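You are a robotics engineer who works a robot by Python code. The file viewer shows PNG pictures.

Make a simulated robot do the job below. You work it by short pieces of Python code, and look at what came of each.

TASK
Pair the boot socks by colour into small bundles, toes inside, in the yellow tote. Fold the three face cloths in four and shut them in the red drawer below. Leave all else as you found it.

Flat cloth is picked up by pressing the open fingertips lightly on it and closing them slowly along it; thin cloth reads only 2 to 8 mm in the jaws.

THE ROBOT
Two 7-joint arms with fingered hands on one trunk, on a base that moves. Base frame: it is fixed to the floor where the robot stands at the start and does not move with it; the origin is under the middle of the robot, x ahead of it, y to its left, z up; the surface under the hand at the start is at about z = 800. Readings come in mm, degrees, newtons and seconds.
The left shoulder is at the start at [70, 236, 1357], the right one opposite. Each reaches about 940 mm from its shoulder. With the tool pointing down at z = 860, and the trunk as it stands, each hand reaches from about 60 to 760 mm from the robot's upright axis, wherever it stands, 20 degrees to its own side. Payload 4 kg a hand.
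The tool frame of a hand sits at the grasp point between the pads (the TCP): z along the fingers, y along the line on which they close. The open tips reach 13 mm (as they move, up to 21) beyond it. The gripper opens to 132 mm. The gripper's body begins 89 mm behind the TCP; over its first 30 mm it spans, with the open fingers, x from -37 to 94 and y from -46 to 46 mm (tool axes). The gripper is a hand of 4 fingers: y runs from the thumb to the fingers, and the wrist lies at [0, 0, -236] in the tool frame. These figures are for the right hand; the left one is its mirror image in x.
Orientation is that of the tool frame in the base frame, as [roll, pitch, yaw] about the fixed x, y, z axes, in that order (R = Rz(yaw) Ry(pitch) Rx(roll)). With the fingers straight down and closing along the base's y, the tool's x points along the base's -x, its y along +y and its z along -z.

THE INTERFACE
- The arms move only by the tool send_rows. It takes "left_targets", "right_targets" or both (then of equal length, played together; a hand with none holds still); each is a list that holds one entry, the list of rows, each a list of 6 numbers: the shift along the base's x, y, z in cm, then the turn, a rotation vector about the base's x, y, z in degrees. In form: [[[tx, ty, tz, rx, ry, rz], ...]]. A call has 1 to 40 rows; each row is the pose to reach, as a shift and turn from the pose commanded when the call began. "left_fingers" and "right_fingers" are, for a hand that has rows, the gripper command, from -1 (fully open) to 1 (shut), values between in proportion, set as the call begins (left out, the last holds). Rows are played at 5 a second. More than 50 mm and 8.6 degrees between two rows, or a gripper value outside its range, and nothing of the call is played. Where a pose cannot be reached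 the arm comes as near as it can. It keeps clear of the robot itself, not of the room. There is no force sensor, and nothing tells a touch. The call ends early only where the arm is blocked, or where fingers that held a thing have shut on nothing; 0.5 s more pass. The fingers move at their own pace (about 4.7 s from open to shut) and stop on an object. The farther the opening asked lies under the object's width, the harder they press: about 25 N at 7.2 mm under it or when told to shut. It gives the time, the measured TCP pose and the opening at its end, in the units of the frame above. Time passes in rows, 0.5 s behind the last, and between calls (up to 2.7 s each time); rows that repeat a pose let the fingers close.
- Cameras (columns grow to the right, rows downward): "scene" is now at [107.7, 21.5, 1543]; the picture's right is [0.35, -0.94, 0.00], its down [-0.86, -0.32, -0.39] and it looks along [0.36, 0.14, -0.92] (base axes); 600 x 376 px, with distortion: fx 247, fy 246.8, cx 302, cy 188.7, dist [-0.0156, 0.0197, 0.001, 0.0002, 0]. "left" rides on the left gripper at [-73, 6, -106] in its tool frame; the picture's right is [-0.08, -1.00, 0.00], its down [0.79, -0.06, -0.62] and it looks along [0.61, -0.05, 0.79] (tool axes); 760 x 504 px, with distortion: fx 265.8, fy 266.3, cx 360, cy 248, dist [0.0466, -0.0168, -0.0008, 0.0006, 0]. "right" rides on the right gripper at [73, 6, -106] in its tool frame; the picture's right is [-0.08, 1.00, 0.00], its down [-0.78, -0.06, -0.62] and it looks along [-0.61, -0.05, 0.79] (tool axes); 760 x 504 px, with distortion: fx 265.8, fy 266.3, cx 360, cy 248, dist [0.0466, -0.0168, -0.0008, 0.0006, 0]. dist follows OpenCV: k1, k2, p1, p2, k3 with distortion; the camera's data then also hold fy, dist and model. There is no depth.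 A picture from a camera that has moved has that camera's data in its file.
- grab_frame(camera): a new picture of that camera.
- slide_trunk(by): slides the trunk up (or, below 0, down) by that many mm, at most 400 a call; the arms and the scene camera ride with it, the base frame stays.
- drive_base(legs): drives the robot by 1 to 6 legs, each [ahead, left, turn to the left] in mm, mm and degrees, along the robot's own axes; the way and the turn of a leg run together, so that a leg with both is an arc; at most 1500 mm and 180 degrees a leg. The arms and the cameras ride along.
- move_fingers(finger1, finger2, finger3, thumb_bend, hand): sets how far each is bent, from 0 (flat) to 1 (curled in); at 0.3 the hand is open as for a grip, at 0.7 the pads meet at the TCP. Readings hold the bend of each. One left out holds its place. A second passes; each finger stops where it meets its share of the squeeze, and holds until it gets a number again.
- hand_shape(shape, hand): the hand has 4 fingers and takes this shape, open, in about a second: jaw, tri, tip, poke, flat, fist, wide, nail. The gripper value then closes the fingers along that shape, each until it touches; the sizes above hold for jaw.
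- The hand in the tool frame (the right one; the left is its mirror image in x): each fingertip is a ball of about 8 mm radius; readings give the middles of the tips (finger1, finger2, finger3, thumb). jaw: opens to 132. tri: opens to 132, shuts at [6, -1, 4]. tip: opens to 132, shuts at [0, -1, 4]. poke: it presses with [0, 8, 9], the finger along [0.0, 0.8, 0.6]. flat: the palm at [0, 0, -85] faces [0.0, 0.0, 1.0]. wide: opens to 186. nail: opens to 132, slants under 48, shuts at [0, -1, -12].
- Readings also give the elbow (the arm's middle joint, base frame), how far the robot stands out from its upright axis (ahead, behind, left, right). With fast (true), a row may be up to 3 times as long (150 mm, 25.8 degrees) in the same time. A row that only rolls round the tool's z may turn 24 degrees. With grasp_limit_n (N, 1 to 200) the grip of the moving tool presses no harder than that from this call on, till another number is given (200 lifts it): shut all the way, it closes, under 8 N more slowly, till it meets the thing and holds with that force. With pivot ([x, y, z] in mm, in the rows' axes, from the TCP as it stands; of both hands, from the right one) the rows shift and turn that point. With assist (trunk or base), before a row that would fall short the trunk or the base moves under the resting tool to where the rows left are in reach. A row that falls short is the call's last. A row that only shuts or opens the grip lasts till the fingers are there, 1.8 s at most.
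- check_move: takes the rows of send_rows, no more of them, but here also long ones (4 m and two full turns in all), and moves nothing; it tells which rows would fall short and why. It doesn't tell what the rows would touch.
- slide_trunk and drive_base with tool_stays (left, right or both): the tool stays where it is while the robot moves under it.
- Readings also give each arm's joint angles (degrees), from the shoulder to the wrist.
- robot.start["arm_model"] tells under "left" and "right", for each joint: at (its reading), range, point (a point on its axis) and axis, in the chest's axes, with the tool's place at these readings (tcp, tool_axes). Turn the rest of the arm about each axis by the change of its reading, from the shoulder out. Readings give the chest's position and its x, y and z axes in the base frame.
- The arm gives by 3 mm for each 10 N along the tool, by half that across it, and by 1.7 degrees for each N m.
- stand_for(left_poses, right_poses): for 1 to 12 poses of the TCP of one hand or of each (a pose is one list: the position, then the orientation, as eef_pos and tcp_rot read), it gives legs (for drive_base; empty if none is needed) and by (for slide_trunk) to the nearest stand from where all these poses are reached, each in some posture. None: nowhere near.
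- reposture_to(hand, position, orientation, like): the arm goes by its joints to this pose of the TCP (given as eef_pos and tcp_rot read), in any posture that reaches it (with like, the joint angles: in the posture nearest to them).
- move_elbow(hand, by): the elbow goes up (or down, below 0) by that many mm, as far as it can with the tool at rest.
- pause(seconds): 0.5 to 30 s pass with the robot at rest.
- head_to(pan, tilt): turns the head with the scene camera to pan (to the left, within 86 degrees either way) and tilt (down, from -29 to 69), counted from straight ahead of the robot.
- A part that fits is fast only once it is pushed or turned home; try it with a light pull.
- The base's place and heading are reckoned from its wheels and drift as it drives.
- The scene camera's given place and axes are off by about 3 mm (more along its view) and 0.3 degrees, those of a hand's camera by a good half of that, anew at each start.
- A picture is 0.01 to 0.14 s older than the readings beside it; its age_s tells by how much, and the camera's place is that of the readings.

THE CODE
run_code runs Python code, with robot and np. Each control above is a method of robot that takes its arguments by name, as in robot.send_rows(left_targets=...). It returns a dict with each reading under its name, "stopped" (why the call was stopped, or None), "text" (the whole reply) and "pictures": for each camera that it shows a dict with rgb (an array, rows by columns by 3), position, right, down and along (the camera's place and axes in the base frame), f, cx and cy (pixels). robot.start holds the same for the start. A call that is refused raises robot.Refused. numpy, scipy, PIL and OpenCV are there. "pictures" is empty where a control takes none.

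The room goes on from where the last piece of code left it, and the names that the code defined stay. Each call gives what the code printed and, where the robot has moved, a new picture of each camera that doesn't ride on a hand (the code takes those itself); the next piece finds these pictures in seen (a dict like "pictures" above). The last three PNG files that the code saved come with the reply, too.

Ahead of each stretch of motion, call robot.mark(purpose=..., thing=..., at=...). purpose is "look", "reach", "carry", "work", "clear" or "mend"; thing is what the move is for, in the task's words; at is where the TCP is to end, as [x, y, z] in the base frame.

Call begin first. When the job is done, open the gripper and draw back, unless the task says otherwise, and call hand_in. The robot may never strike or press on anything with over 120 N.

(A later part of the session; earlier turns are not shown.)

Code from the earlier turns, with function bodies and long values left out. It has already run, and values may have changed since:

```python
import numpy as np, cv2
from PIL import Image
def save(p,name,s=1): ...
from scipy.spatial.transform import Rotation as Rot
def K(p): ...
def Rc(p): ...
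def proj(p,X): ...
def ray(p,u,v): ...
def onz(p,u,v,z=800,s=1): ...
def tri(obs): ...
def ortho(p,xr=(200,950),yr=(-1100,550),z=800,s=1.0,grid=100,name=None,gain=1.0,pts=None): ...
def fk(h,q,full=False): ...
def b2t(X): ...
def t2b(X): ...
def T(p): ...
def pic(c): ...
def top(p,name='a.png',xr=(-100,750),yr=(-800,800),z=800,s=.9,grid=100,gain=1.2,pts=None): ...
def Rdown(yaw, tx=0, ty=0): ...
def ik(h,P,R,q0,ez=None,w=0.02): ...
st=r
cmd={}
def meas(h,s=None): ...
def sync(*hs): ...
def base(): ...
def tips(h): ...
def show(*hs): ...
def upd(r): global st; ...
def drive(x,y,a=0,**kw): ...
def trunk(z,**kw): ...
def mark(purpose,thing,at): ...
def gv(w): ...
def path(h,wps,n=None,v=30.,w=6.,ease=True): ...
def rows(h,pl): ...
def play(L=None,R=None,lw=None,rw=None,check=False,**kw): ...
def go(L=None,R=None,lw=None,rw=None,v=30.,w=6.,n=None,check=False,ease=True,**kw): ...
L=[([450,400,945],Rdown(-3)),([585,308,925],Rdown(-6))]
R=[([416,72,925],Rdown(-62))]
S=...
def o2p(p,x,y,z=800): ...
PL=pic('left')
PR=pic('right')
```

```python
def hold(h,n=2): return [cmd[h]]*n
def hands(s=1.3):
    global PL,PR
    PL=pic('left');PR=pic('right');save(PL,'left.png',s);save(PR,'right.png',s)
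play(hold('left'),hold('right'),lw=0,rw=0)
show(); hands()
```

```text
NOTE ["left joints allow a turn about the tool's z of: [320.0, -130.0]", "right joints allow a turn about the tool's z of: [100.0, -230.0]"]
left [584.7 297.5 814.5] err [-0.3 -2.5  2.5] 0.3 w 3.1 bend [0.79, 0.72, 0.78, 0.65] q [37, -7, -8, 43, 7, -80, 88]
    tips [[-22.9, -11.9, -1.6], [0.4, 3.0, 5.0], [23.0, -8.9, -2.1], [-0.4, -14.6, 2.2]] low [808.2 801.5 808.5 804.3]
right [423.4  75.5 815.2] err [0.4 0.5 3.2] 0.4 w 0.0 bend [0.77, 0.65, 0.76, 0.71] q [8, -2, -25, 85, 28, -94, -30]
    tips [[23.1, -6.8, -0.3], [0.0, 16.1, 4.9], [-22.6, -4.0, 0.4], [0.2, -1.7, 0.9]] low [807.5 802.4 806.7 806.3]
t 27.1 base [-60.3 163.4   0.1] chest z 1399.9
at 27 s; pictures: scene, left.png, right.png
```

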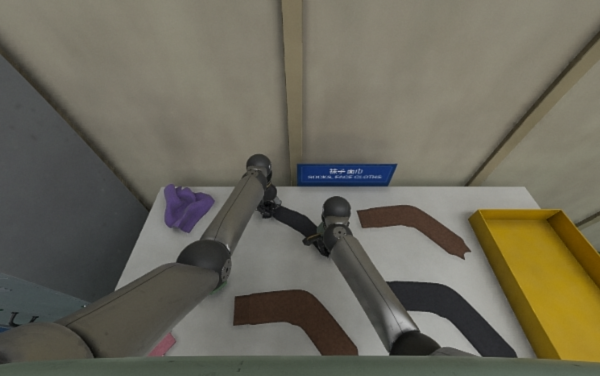

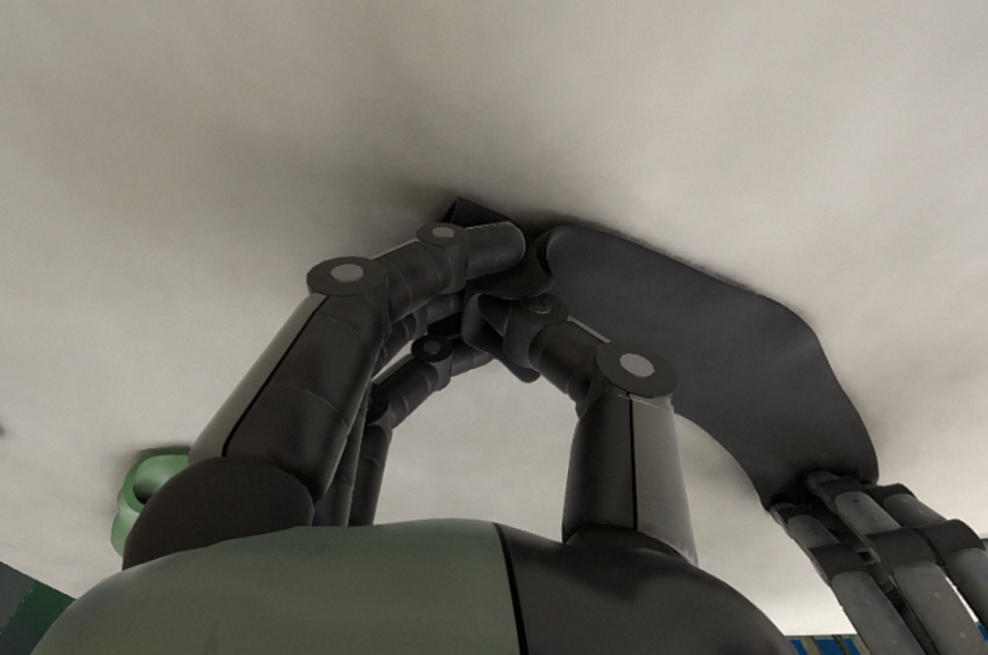

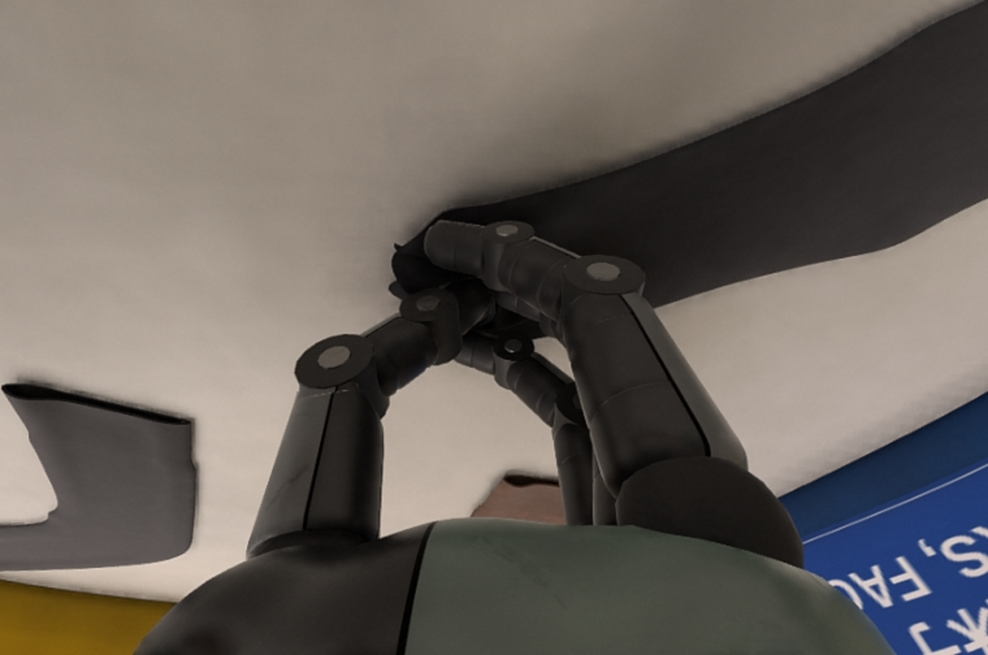

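```python
mark('carry','dark sock onto its mate',[123,-355,830])
go([[583,292,835],[570,280,930]],[[430,79,835],[438,86,930]],v=20)
show(); hands()
S=pic('scene'); top(S,'a.png')
```

```text
NOTE ["left joints allow a turn about the tool's z of: [340.0, -150.0]", "right joints allow a turn about the tool's z of: [210.0, -120.0]"]
left [569.3 279.5 930.5] err [-0.7 -0.5  0.5] 0.2 w 0.0 bend [0.79, 0.7, 0.78, 0.67] q [32, -6, -14, 69, 11, -102, 88]
    tips [[-22.9, -11.9, -1.6], [0.1, 6.0, 7.5], [23.1, -11.2, -0.2], [-0.1, -11.2, 0.9]] low [924.  915.  922.8 921.6]
right [438.3  85.3 930.4] err [ 0.3 -0.7  0.4] 0.1 w 0.0 bend [0.78, 0.62, 0.78, 0.81] q [16, 2, -31, 97, 27, -112, -24]
    tips [[23.1, -11.2, -1.2], [0.3, 19.6, 9.1], [-23.3, -8.8, -0.1], [-0.2, 8.0, -2.9]] low [923.7 913.3 922.4 925.3]
t 29.2 base [-60.3 163.4   0.1] chest z 1399.7
at 30 s; pictures: scene, left.png, right.png, a.png
```

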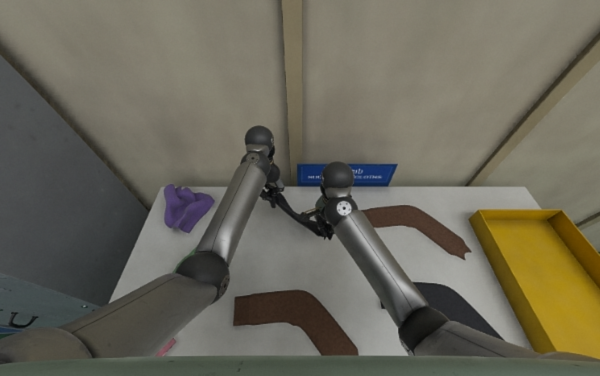

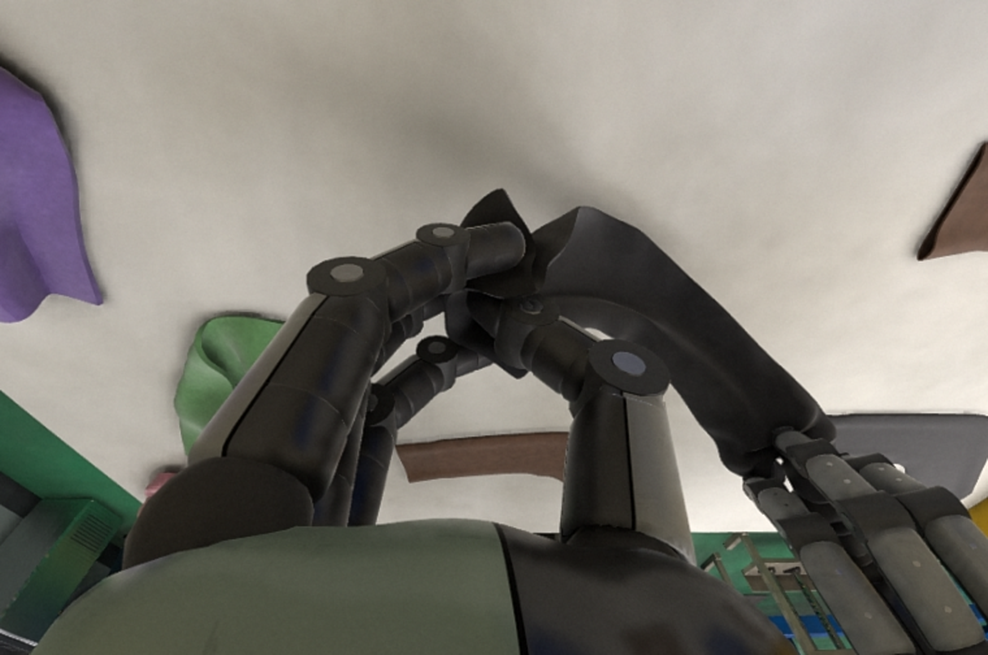

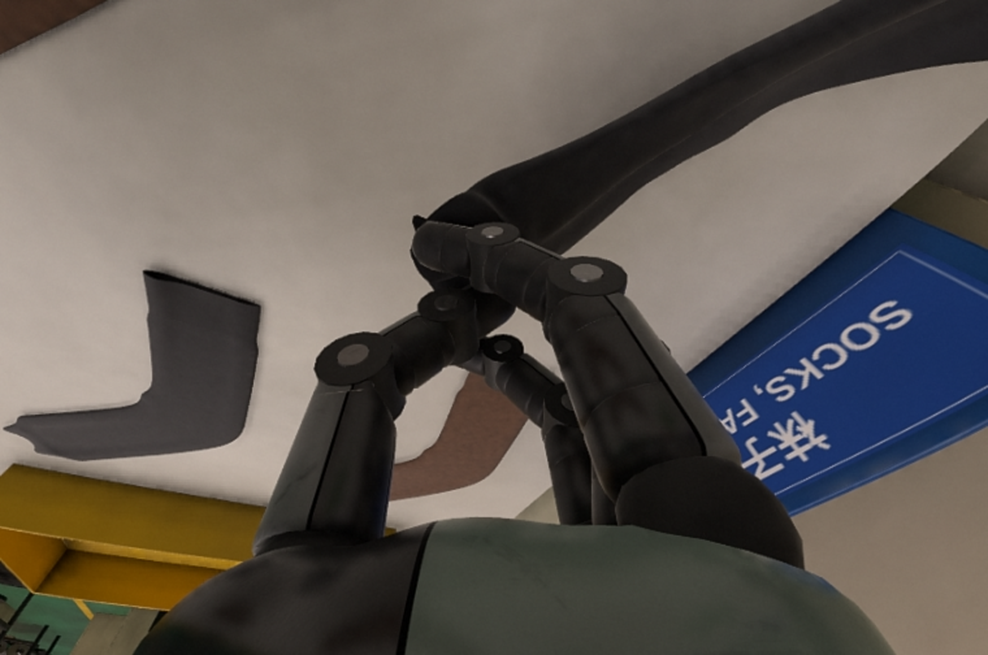

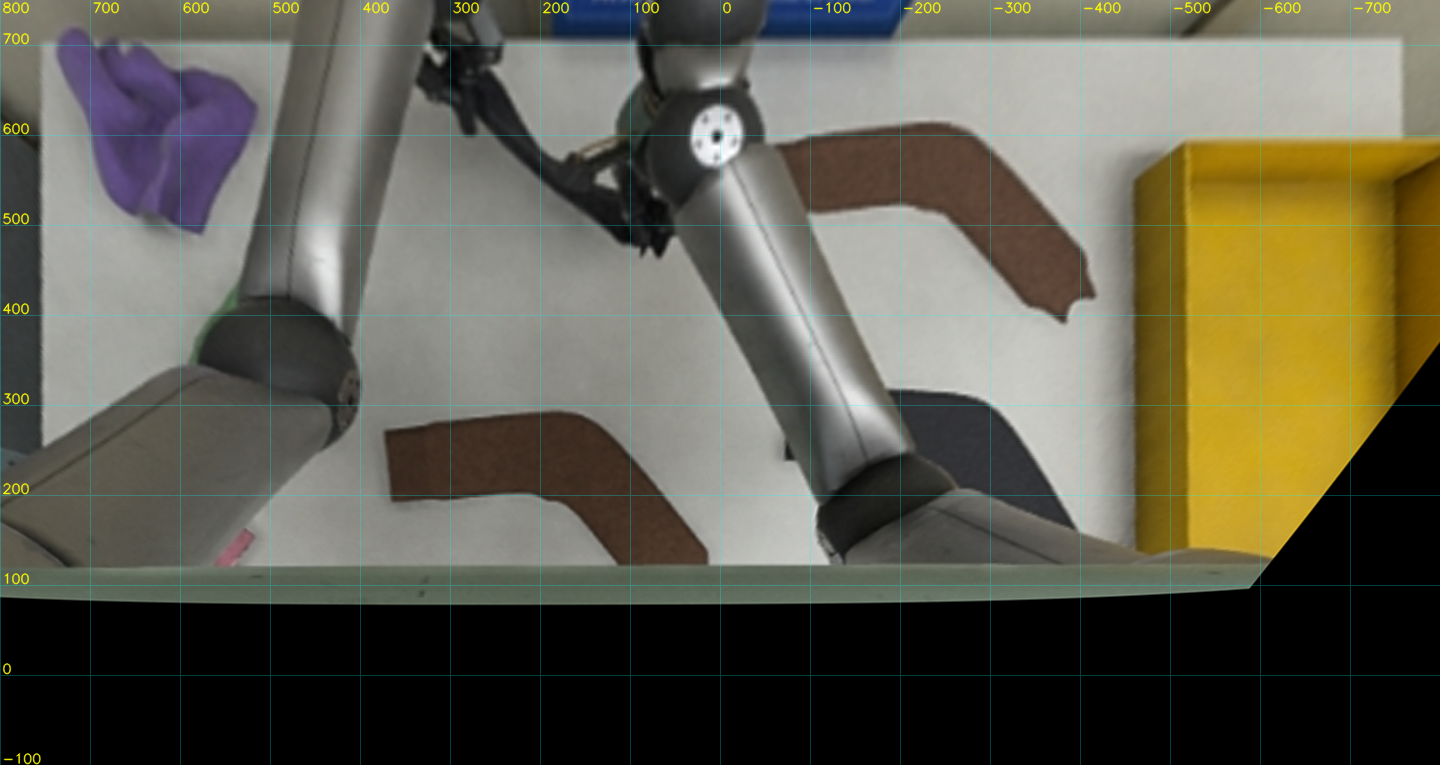

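```python
drive(-270,-235,0)
show(); hands()
S=pic('scene'); top(S,'a.png',xr=(-50,500),yr=(-600,100),s=1.8,grid=50,gain=1.5)
```

```text
left [ 356.6 -139.2  930.2] err [0. 0. 0.] 0.0 w 0.0 bend [0.79, 0.7, 0.78, 0.67] q [32, -6, -14, 69, 11, -102, 88]
    tips [[-22.9, -11.9, -1.6], [0.1, 6.0, 7.5], [23.1, -11.2, -0.2], [-0.1, -11.2, 0.9]] low [923.7 914.7 922.5 921.3]
right [ 223.1 -332.   929.8] err [0. 0. 0.] 0.0 w 0.0 bend [0.79, 0.61, 0.78, 0.93] q [16, 2, -31, 97, 27, -112, -24]
    tips [[23.5, -11.8, -1.1], [1.2, 20.3, 8.8], [-23.4, -10.0, -0.7], [0.0, 7.5, -1.3]] low [923.  913.  922.4 923.1]
t 32.9 base [-273.  -244.7   -0.6] chest z 1399.9
at 33 s; pictures: scene, left.png, right.png, a.png
```

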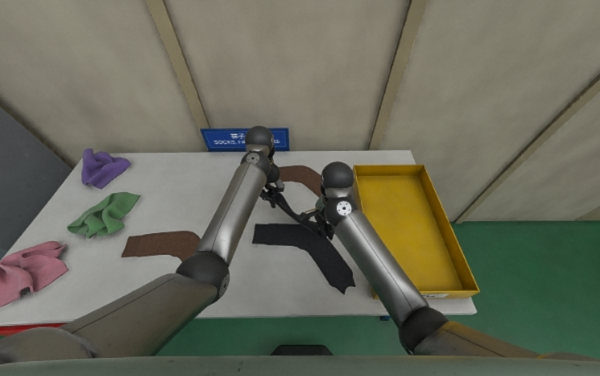

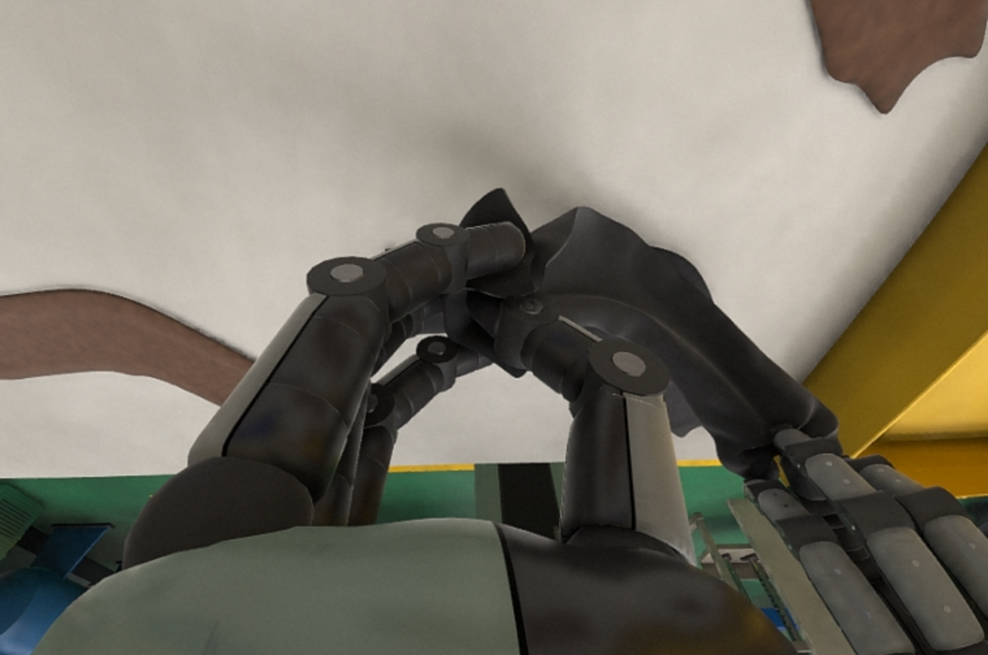

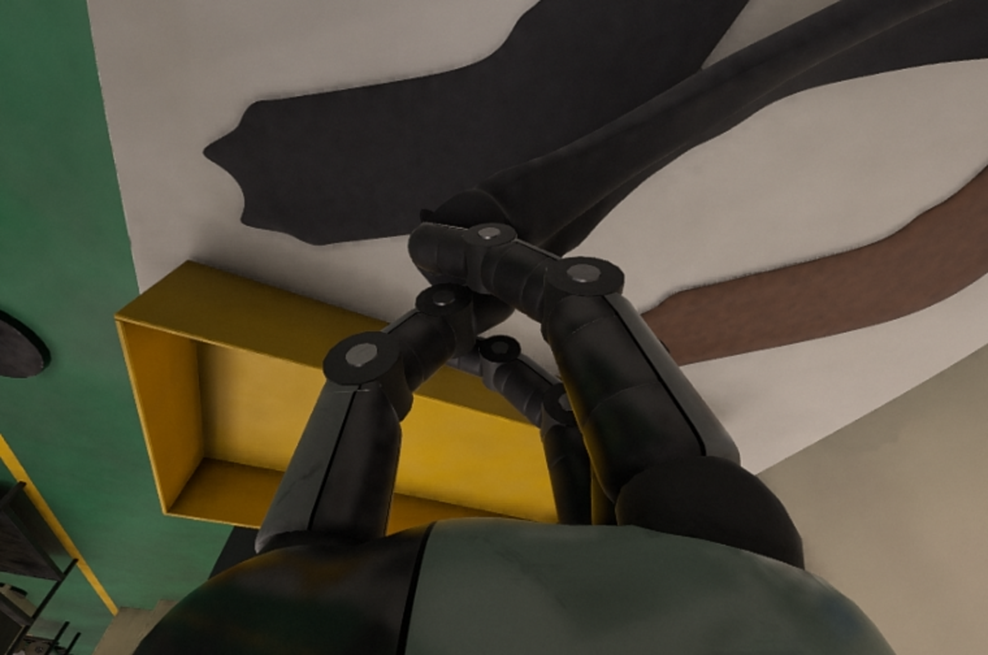

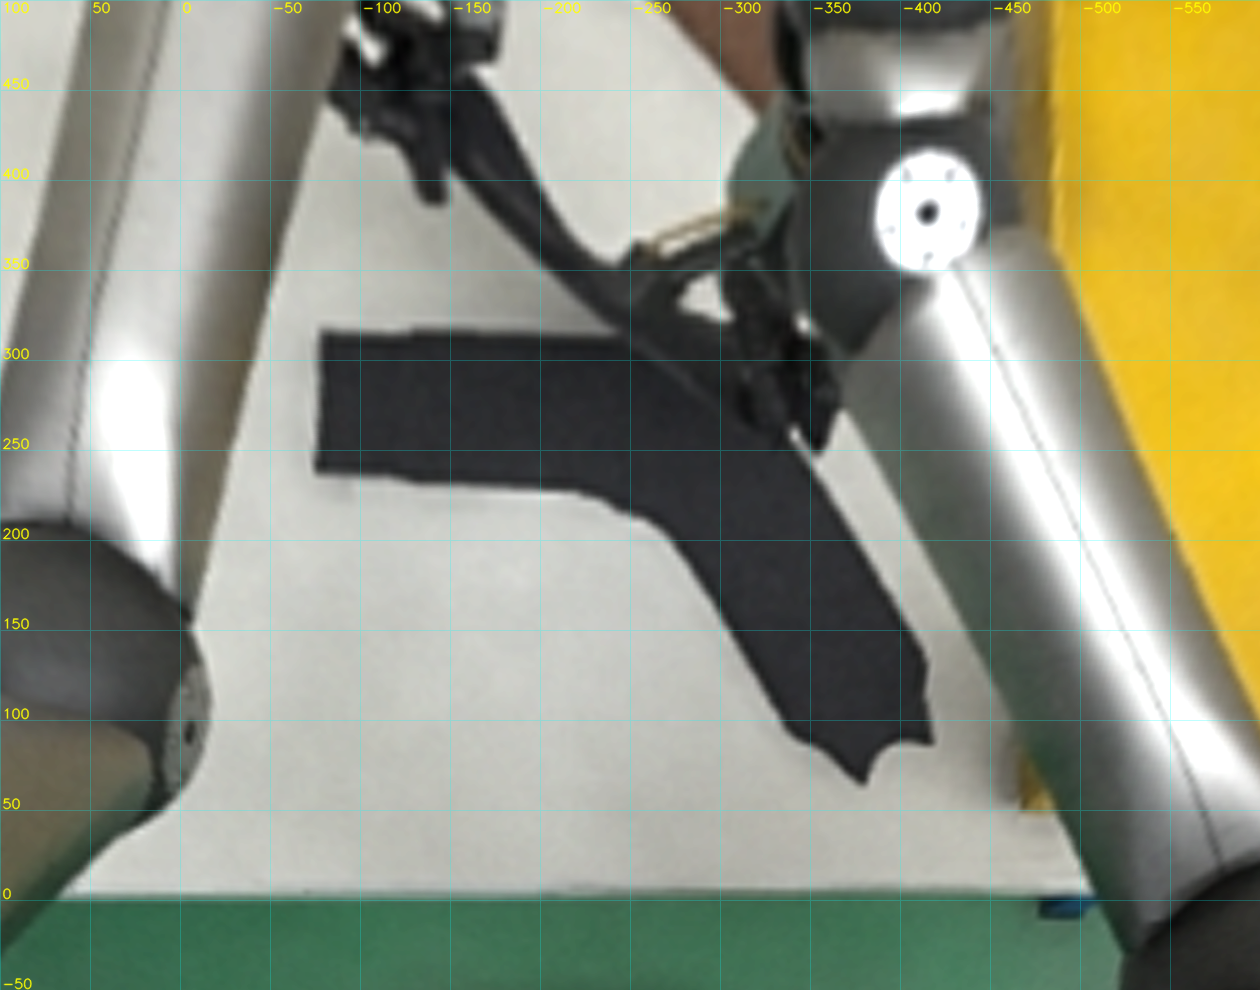

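```python
n=np.array([.843,-.537,0]); ez=np.array([0,0,1.])
Lt=np.array([274,-158,826.]);Rt=np.array([151,-351,826.])
def lay(t,Rr): return [(t+85*n+92*ez,Rr),(t+50*n+58*ez,Rr),(t+15*n+22*ez,Rr),(t,Rr)]
go(lay(Lt,Rdown(-2)),lay(Rt,Rdown(-58)),v=18)
show(); hands()
S=pic('scene'); top(S,'a.png',xr=(-50,500),yr=(-600,100),s=1.8,grid=50,gain=1.5)
```

```text
NOTE ["left joints allow a turn about the tool's z of: [360.0, -80.0]", "right joints allow a turn about the tool's z of: [240.0, -200.0]"]
left [ 273.3 -157.9  826.4] err [-0.7  0.1  0.4] 0.3 w 0.0 bend [0.79, 0.7, 0.78, 0.67] q [18, -6, -19, 74, 17, -92, 91]
    tips [[-22.9, -11.9, -1.6], [0.1, 6.0, 7.5], [23.1, -11.2, -0.2], [-0.1, -11.2, 0.9]] low [820.  810.9 818.6 817.5]
right [ 150.  -351.   825.6] err [-1.  -0.  -0.4] 0.1 w 0.0 bend [0.79, 0.62, 0.78, 0.93] q [0, 3, -29, 98, 26, -97, -29]
    tips [[23.5, -11.8, -1.1], [1.2, 20.3, 8.8], [-23.4, -10.0, -0.7], [0.0, 5.7, 0.1]] low [818.7 808.8 818.3 817.5]
t 36.2 base [-273.  -244.7   -0.6] chest z 1399.6
at 36 s; pictures: scene, left.png, right.png, a.png
```

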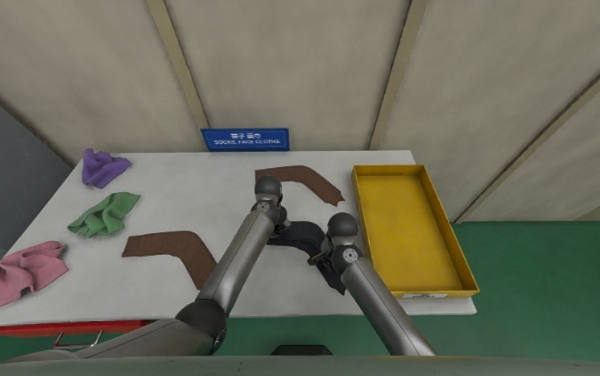

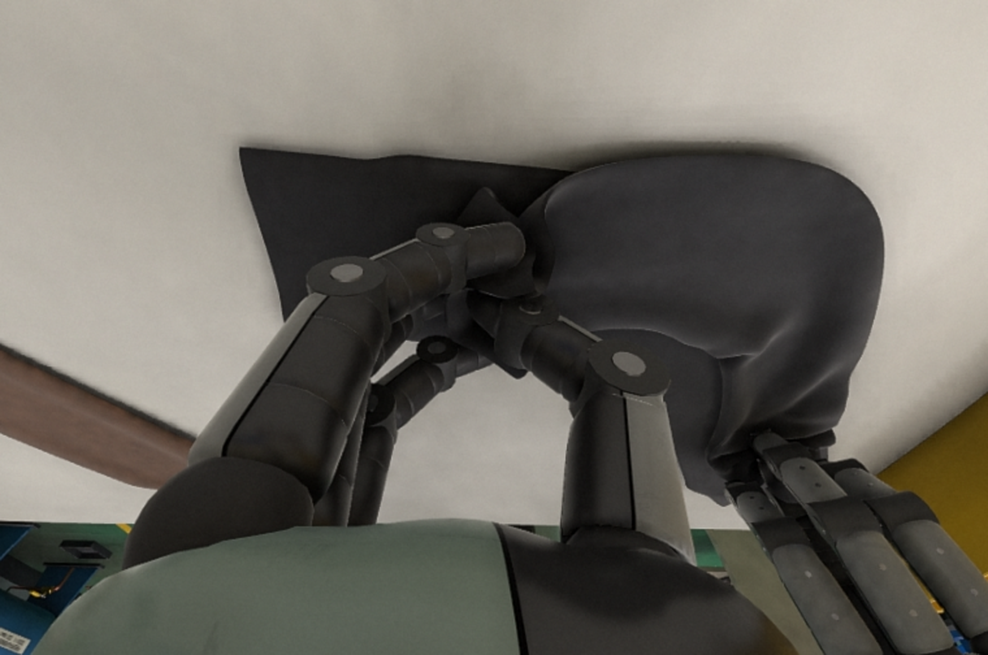

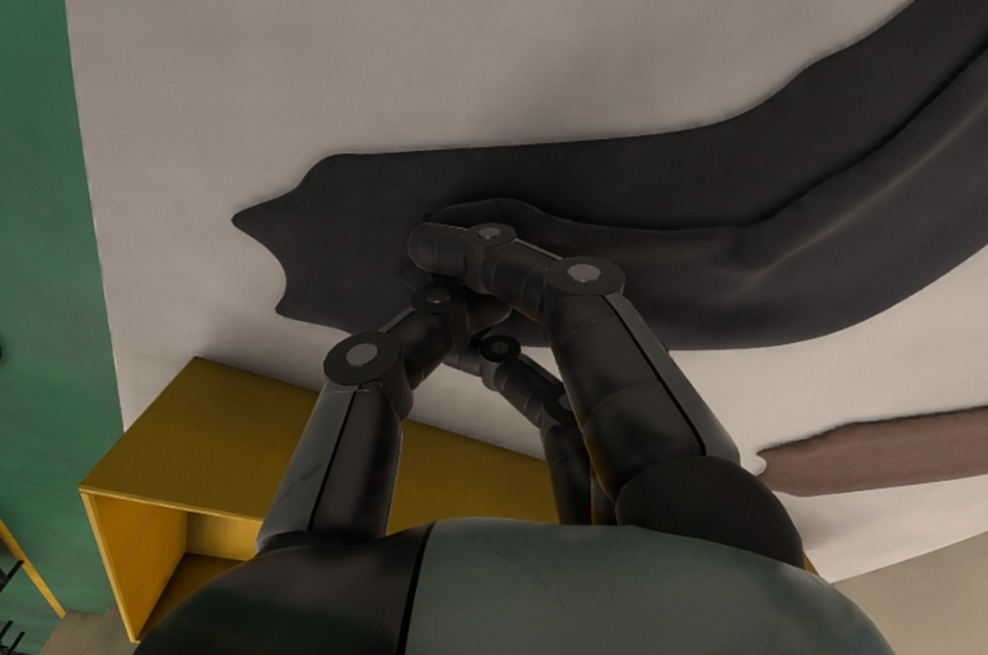

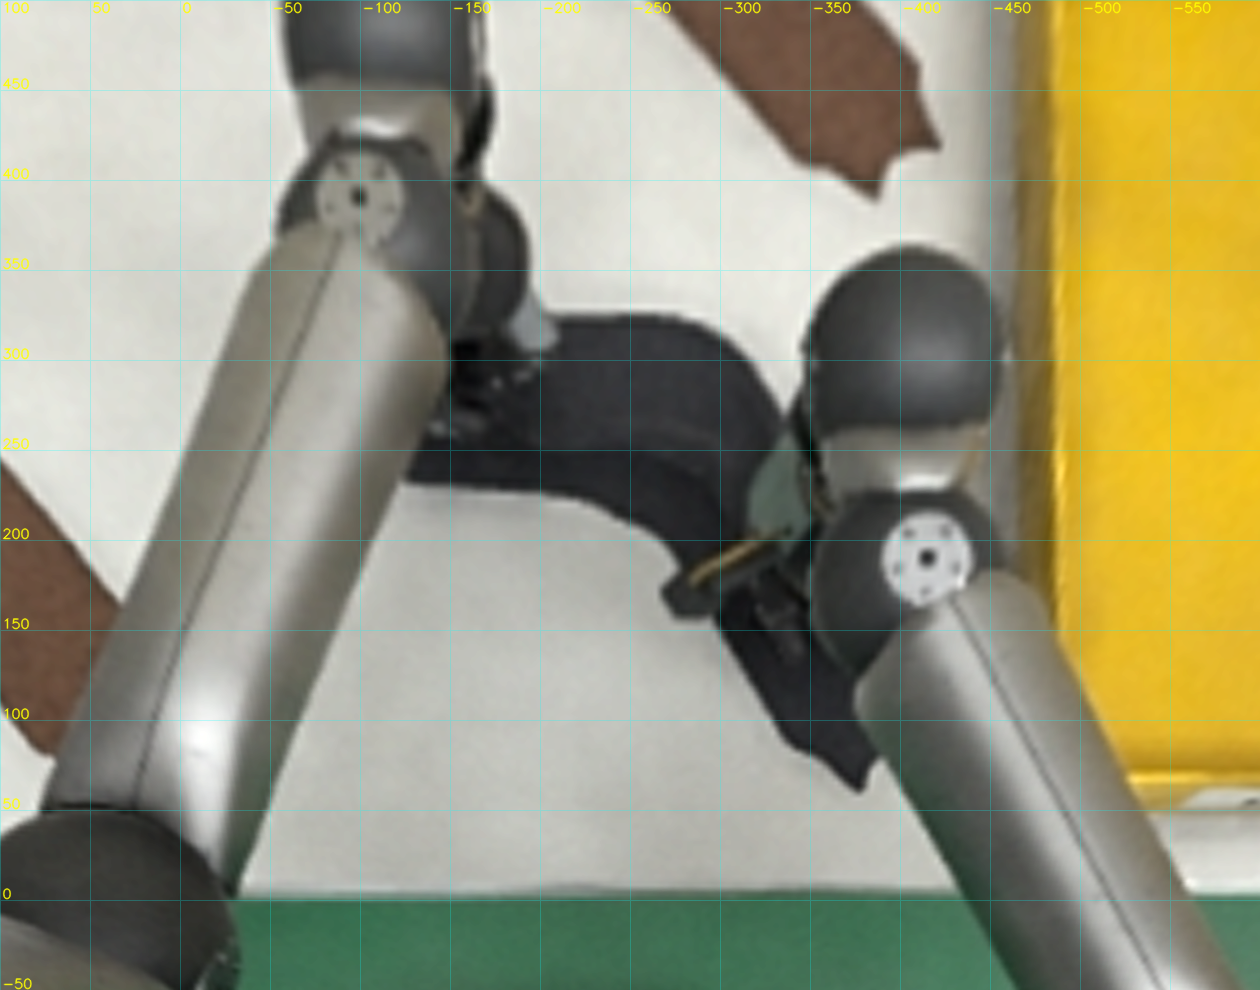

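```python
dl=np.array([.035,1,0]);dr=np.array([-.843,-.538,0])
L1=np.array([270,-146,823.]);R1=np.array([138,-356,823.])
go([L1],[R1],v=8)
mark('clear','dark sock',R1+26*dr+70*ez)
Lp=[(L1+dl*min(26,2.6*i),cmd['left'][1]) for i in range(1,12)]
Rp=[(R1+dr*min(24,2.4*i),cmd['right'][1]) for i in range(1,12)]
for k in (8,22,42,62,75):
    Lp.append((Lp[10][0]+k*ez,cmd['left'][1]));Rp.append((Rp[10][0]+k*ez,cmd['right'][1]))
play(Lp,Rp,lw=64,rw=64)
show(); hands()
S=pic('scene'); top(S,'a.png',xr=(-50,500),yr=(-600,100),s=1.8,grid=50,gain=1.5)
```

```text
NOTE ["left joints allow a turn about the tool's z of: [360.0, -90.0]", "right joints allow a turn about the tool's z of: [240.0, -200.0]"]
NOTE ["left joints allow a turn about the tool's z of: [120.0, -120.0]", "right joints allow a turn about the tool's z of: [210.0, -170.0]"]
left [ 270.6 -120.   898.3] err [-0.4 -0.   0.3] 0.3 w 63.3 bend [0.51, 0.51, 0.51, 0.51] q [17, -1, -18, 88, 17, -105, 89]
    tips [[-22.6, 39.7, 5.4], [0.4, 40.4, 6.0], [22.6, 40.5, 5.3], [0.5, -40.9, 4.0]] low [885.  884.4 885.2 886.2]
right [ 116.8 -369.1  898.4] err [-1.  -0.1  0.4] 0.1 w 64.4 bend [0.5, 0.51, 0.5, 0.51] q [-1, 11, -33, 114, 28, -110, -26]
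    tips [[23.0, 39.9, 5.5], [-0.3, 40.6, 4.1], [-23.4, 39.5, 4.4], [0.3, -40.9, 3.9]] low [885.  886.4 886.  886.4]
t 41.0 base [-273.  -244.7   -0.6] chest z 1399.1
at 41 s; pictures: scene, left.png, right.png, a.png
```

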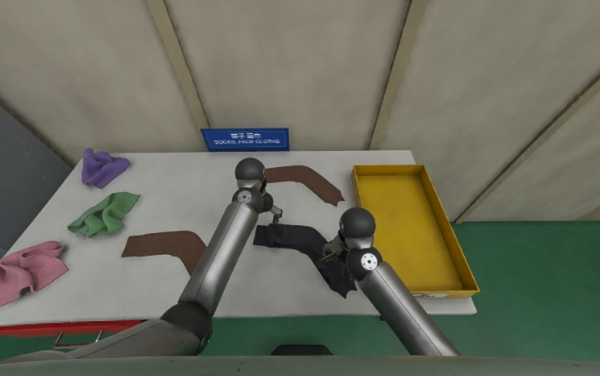

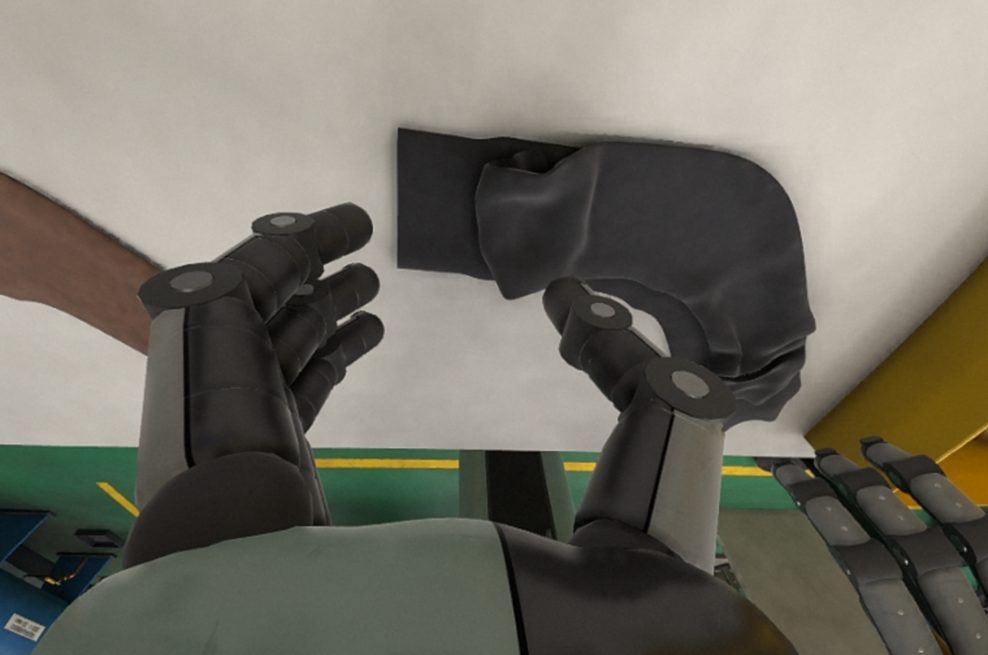

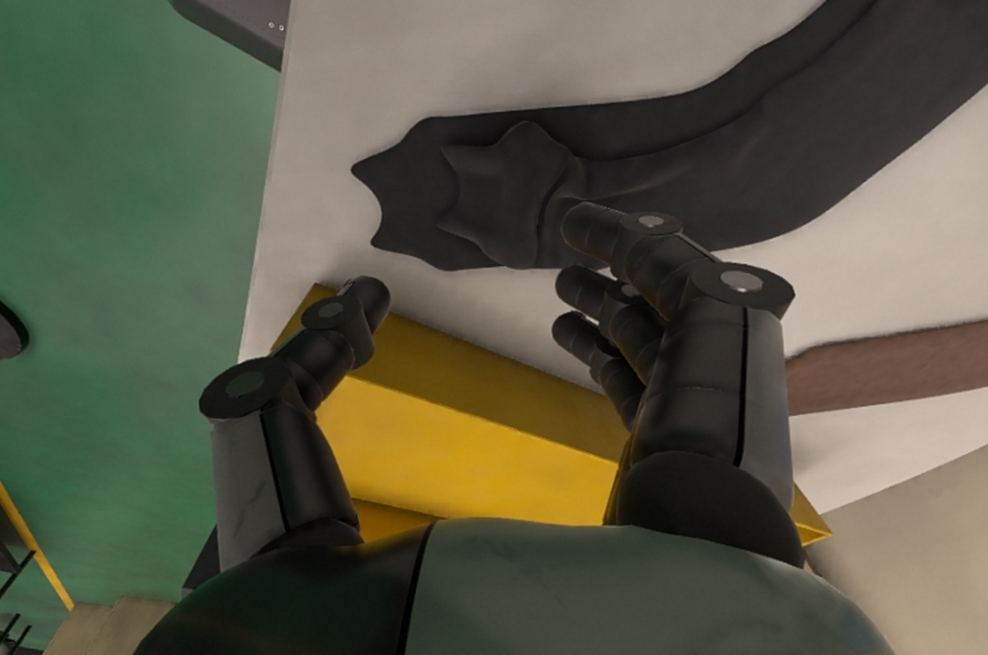

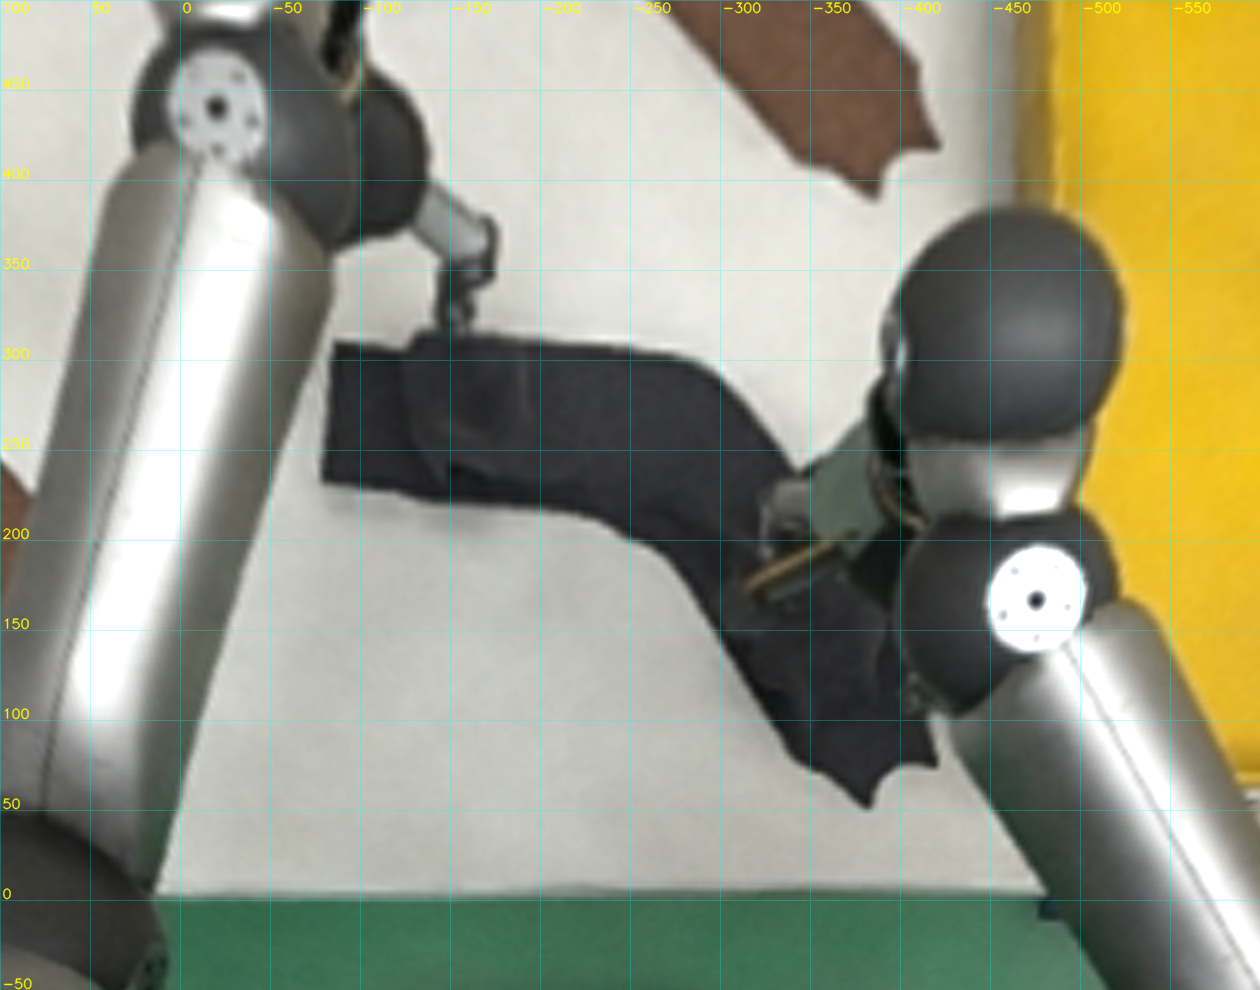

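```python
def crop(p,box,name,s=4,gain=1.0,gam=1.0):
    a=np.asarray(p['rgb']).astype(float)[box[1]:box[3],box[0]:box[2]]
    a=np.clip(255*(a*gain/255)**gam,0,255).astype(np.uint8)
    Image.fromarray(a).resize((int(a.shape[1]*s),int(a.shape[0]*s)),Image.LANCZOS).save(name)
def avg(c,n=6):
    ps=[pic(c) for _ in range(n)]; p=dict(ps[-1]); p['rgb']=np.mean([np.asarray(q['rgb'],float) for q in ps],0).round().astype(np.uint8); return p
PL=avg('left');PR=avg('right')
top(PL,'a.png',xr=(50,350),yr=(-450,-50),s=3,grid=50,gain=2.5,z=808);top(PR,'b.png',xr=(20,320),yr=(-470,-170),s=3.3,grid=50,gain=3.2,z=806);
crop(PL,(280,70,660,340),'c.png',3.3,2.6)
print(st['clock'])
```

```text
41.0
at 41 s; pictures: a.png, b.png, c.png
```

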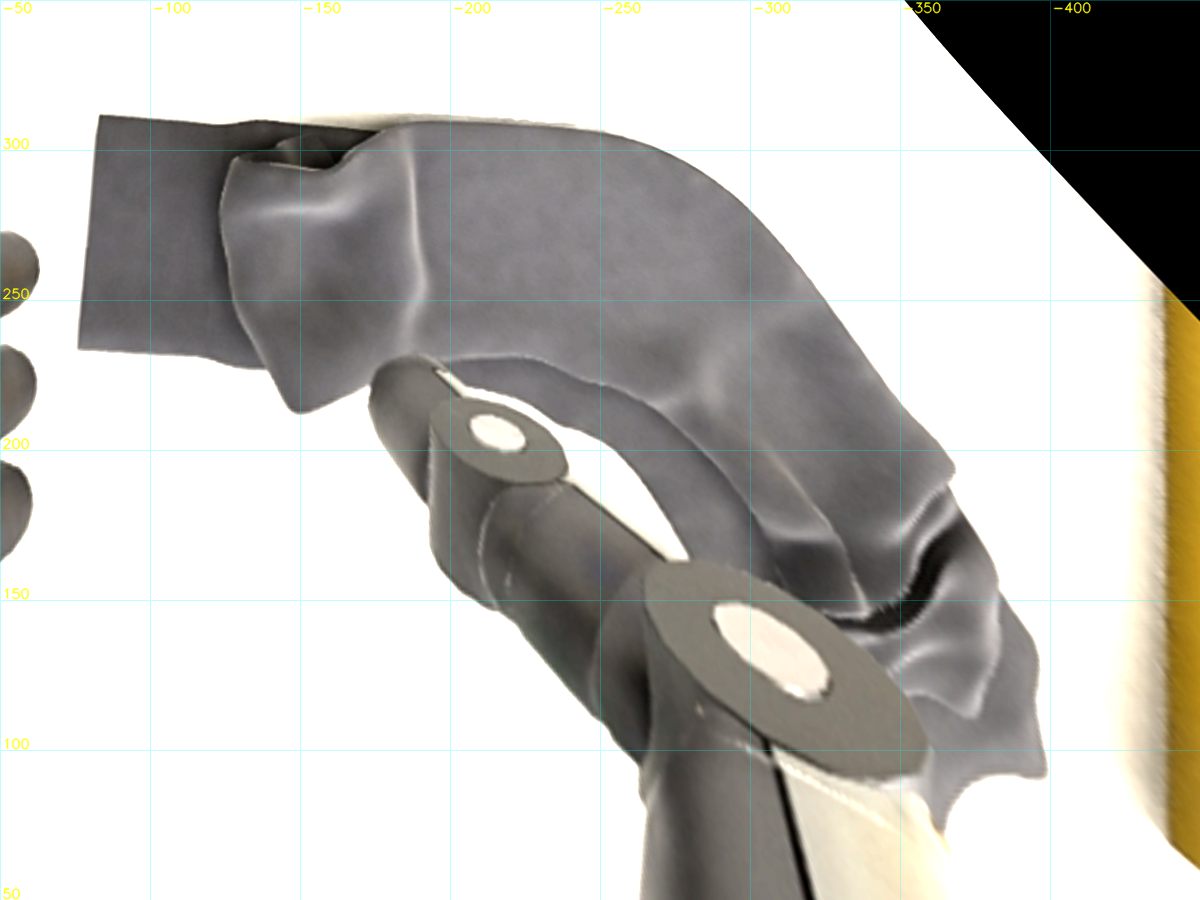

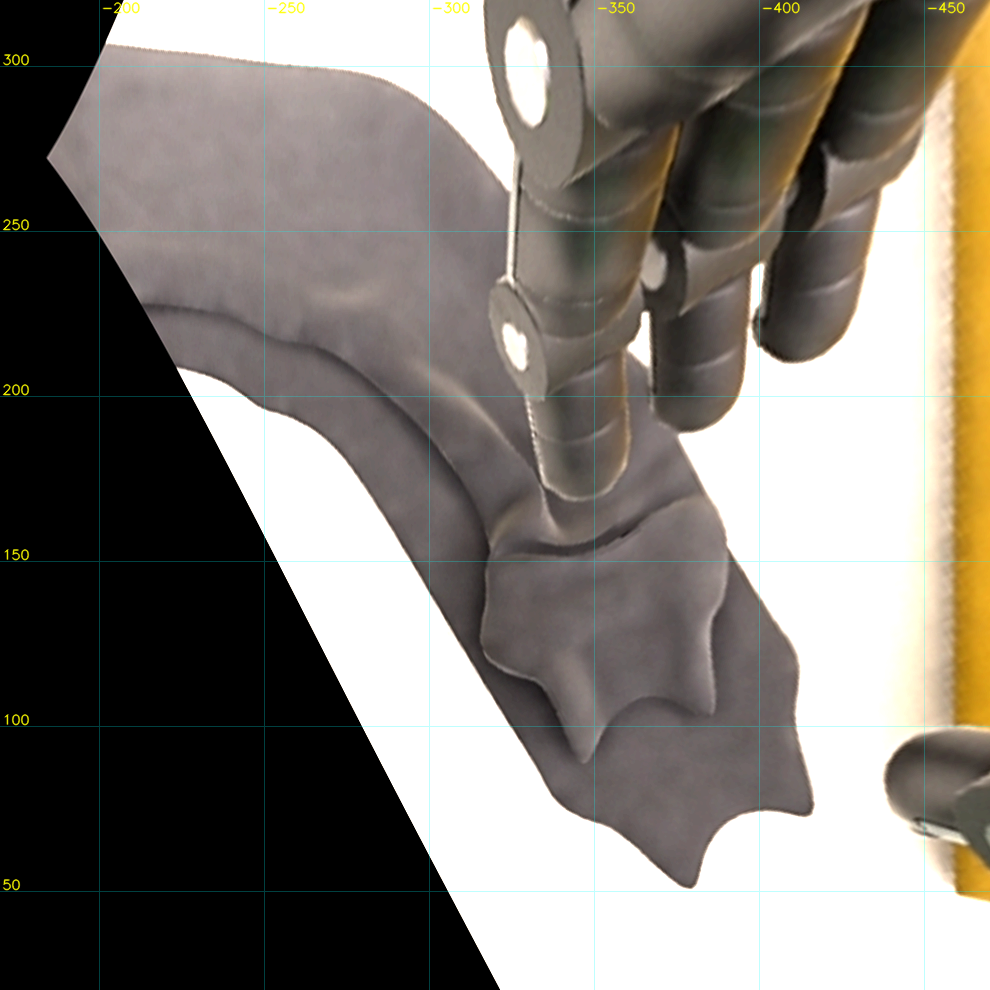

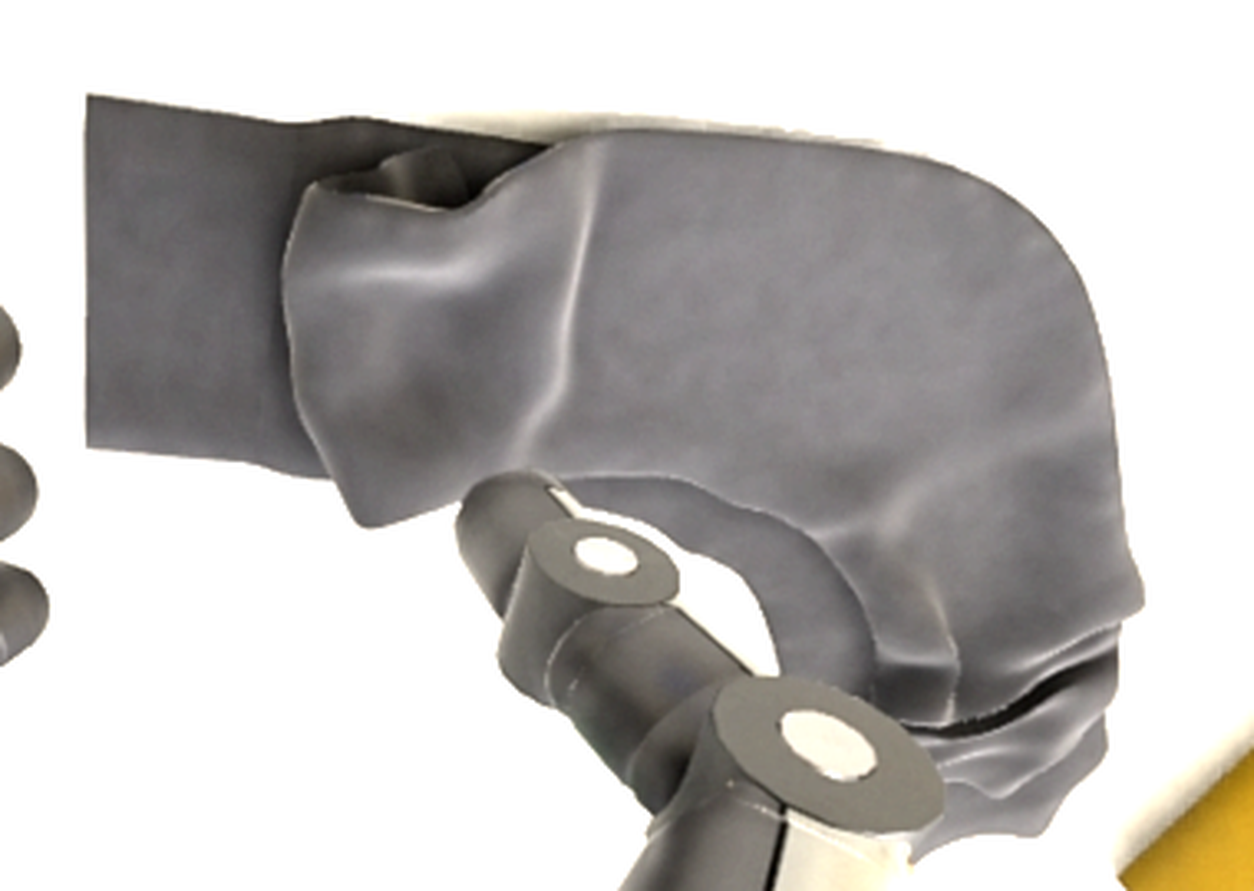

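```python
def Rlean(yaw,lean=0):
    # lean>0: the wrist leans toward the thumb side (-y tool): thumb tip lower, finger tips higher
    return Rdown(yaw)@Rot.from_euler('x',-lean,degrees=True).as_matrix()
Rx=Rlean(0,10); print(Rx@np.array([0,36,5]),Rx@np.array([0,-37,4]),Rx@np.array([0,0,-236]))
uf=np.array([.843,.538,0])
def slide(h,d,n,extra=2):
    P,R=cmd[h]; return [(P+np.asarray(d,float)*min(1,i/n),R) for i in range(1,n+1+extra)]
```

```text
[ 0.  36.3  1.3] [  0.  -35.7 -10.4] [  0.  -41.  232.4]
at 41 s; pictures: none, as the robot has not moved
```

```python
mark('reach','toes of the dark pair',[114,-369,816])
go(None,[([114,-369,850],Rlean(-58,6)),([114,-369,816],Rlean(-58,6))],v=16)
show('right')
play(None,slide('right',uf*27+ez*(-1),11,2),rw=0,grasp_limit_n=12)
show('right'); hands()
```

```text
NOTE ["right joints allow a turn about the tool's z of: [250.0, -220.0]"]
right [ 113.6 -368.3  818.7] err [-0.4  0.7  2.7] 0.2 w 64.0 bend [0.5, 0.51, 0.5, 0.51] q [-10, 4, -25, 107, 28, -90, -36]
    tips [[23.0, 39.9, 5.5], [-0.3, 40.6, 4.1], [-23.4, 39.5, 4.4], [-0.6, -41.3, 2.8]] low [809.2 810.7 810.4 803.7]
t 42.7 base [-273.  -244.7   -0.6] chest z 1399.5
NOTE ["right joints allow a turn about the tool's z of: [250.0, -230.0]"]
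right [ 138.2 -353.6  817.9] err [1.4 0.9 2.9] 0.3 w 0.0 bend [0.72, 0.71, 0.72, 0.67] q [-7, 2, -25, 103, 28, -89, -35]
    tips [[23.8, 3.2, 6.0], [-0.2, 6.5, 5.9], [-23.0, 2.5, 6.3], [-0.9, -15.9, 4.4]] low [804.2 804.7 804.  803.8]
t 45.7 base [-273.  -244.7   -0.6] chest z 1399.3
at 46 s; pictures: scene, left.png, right.png
```

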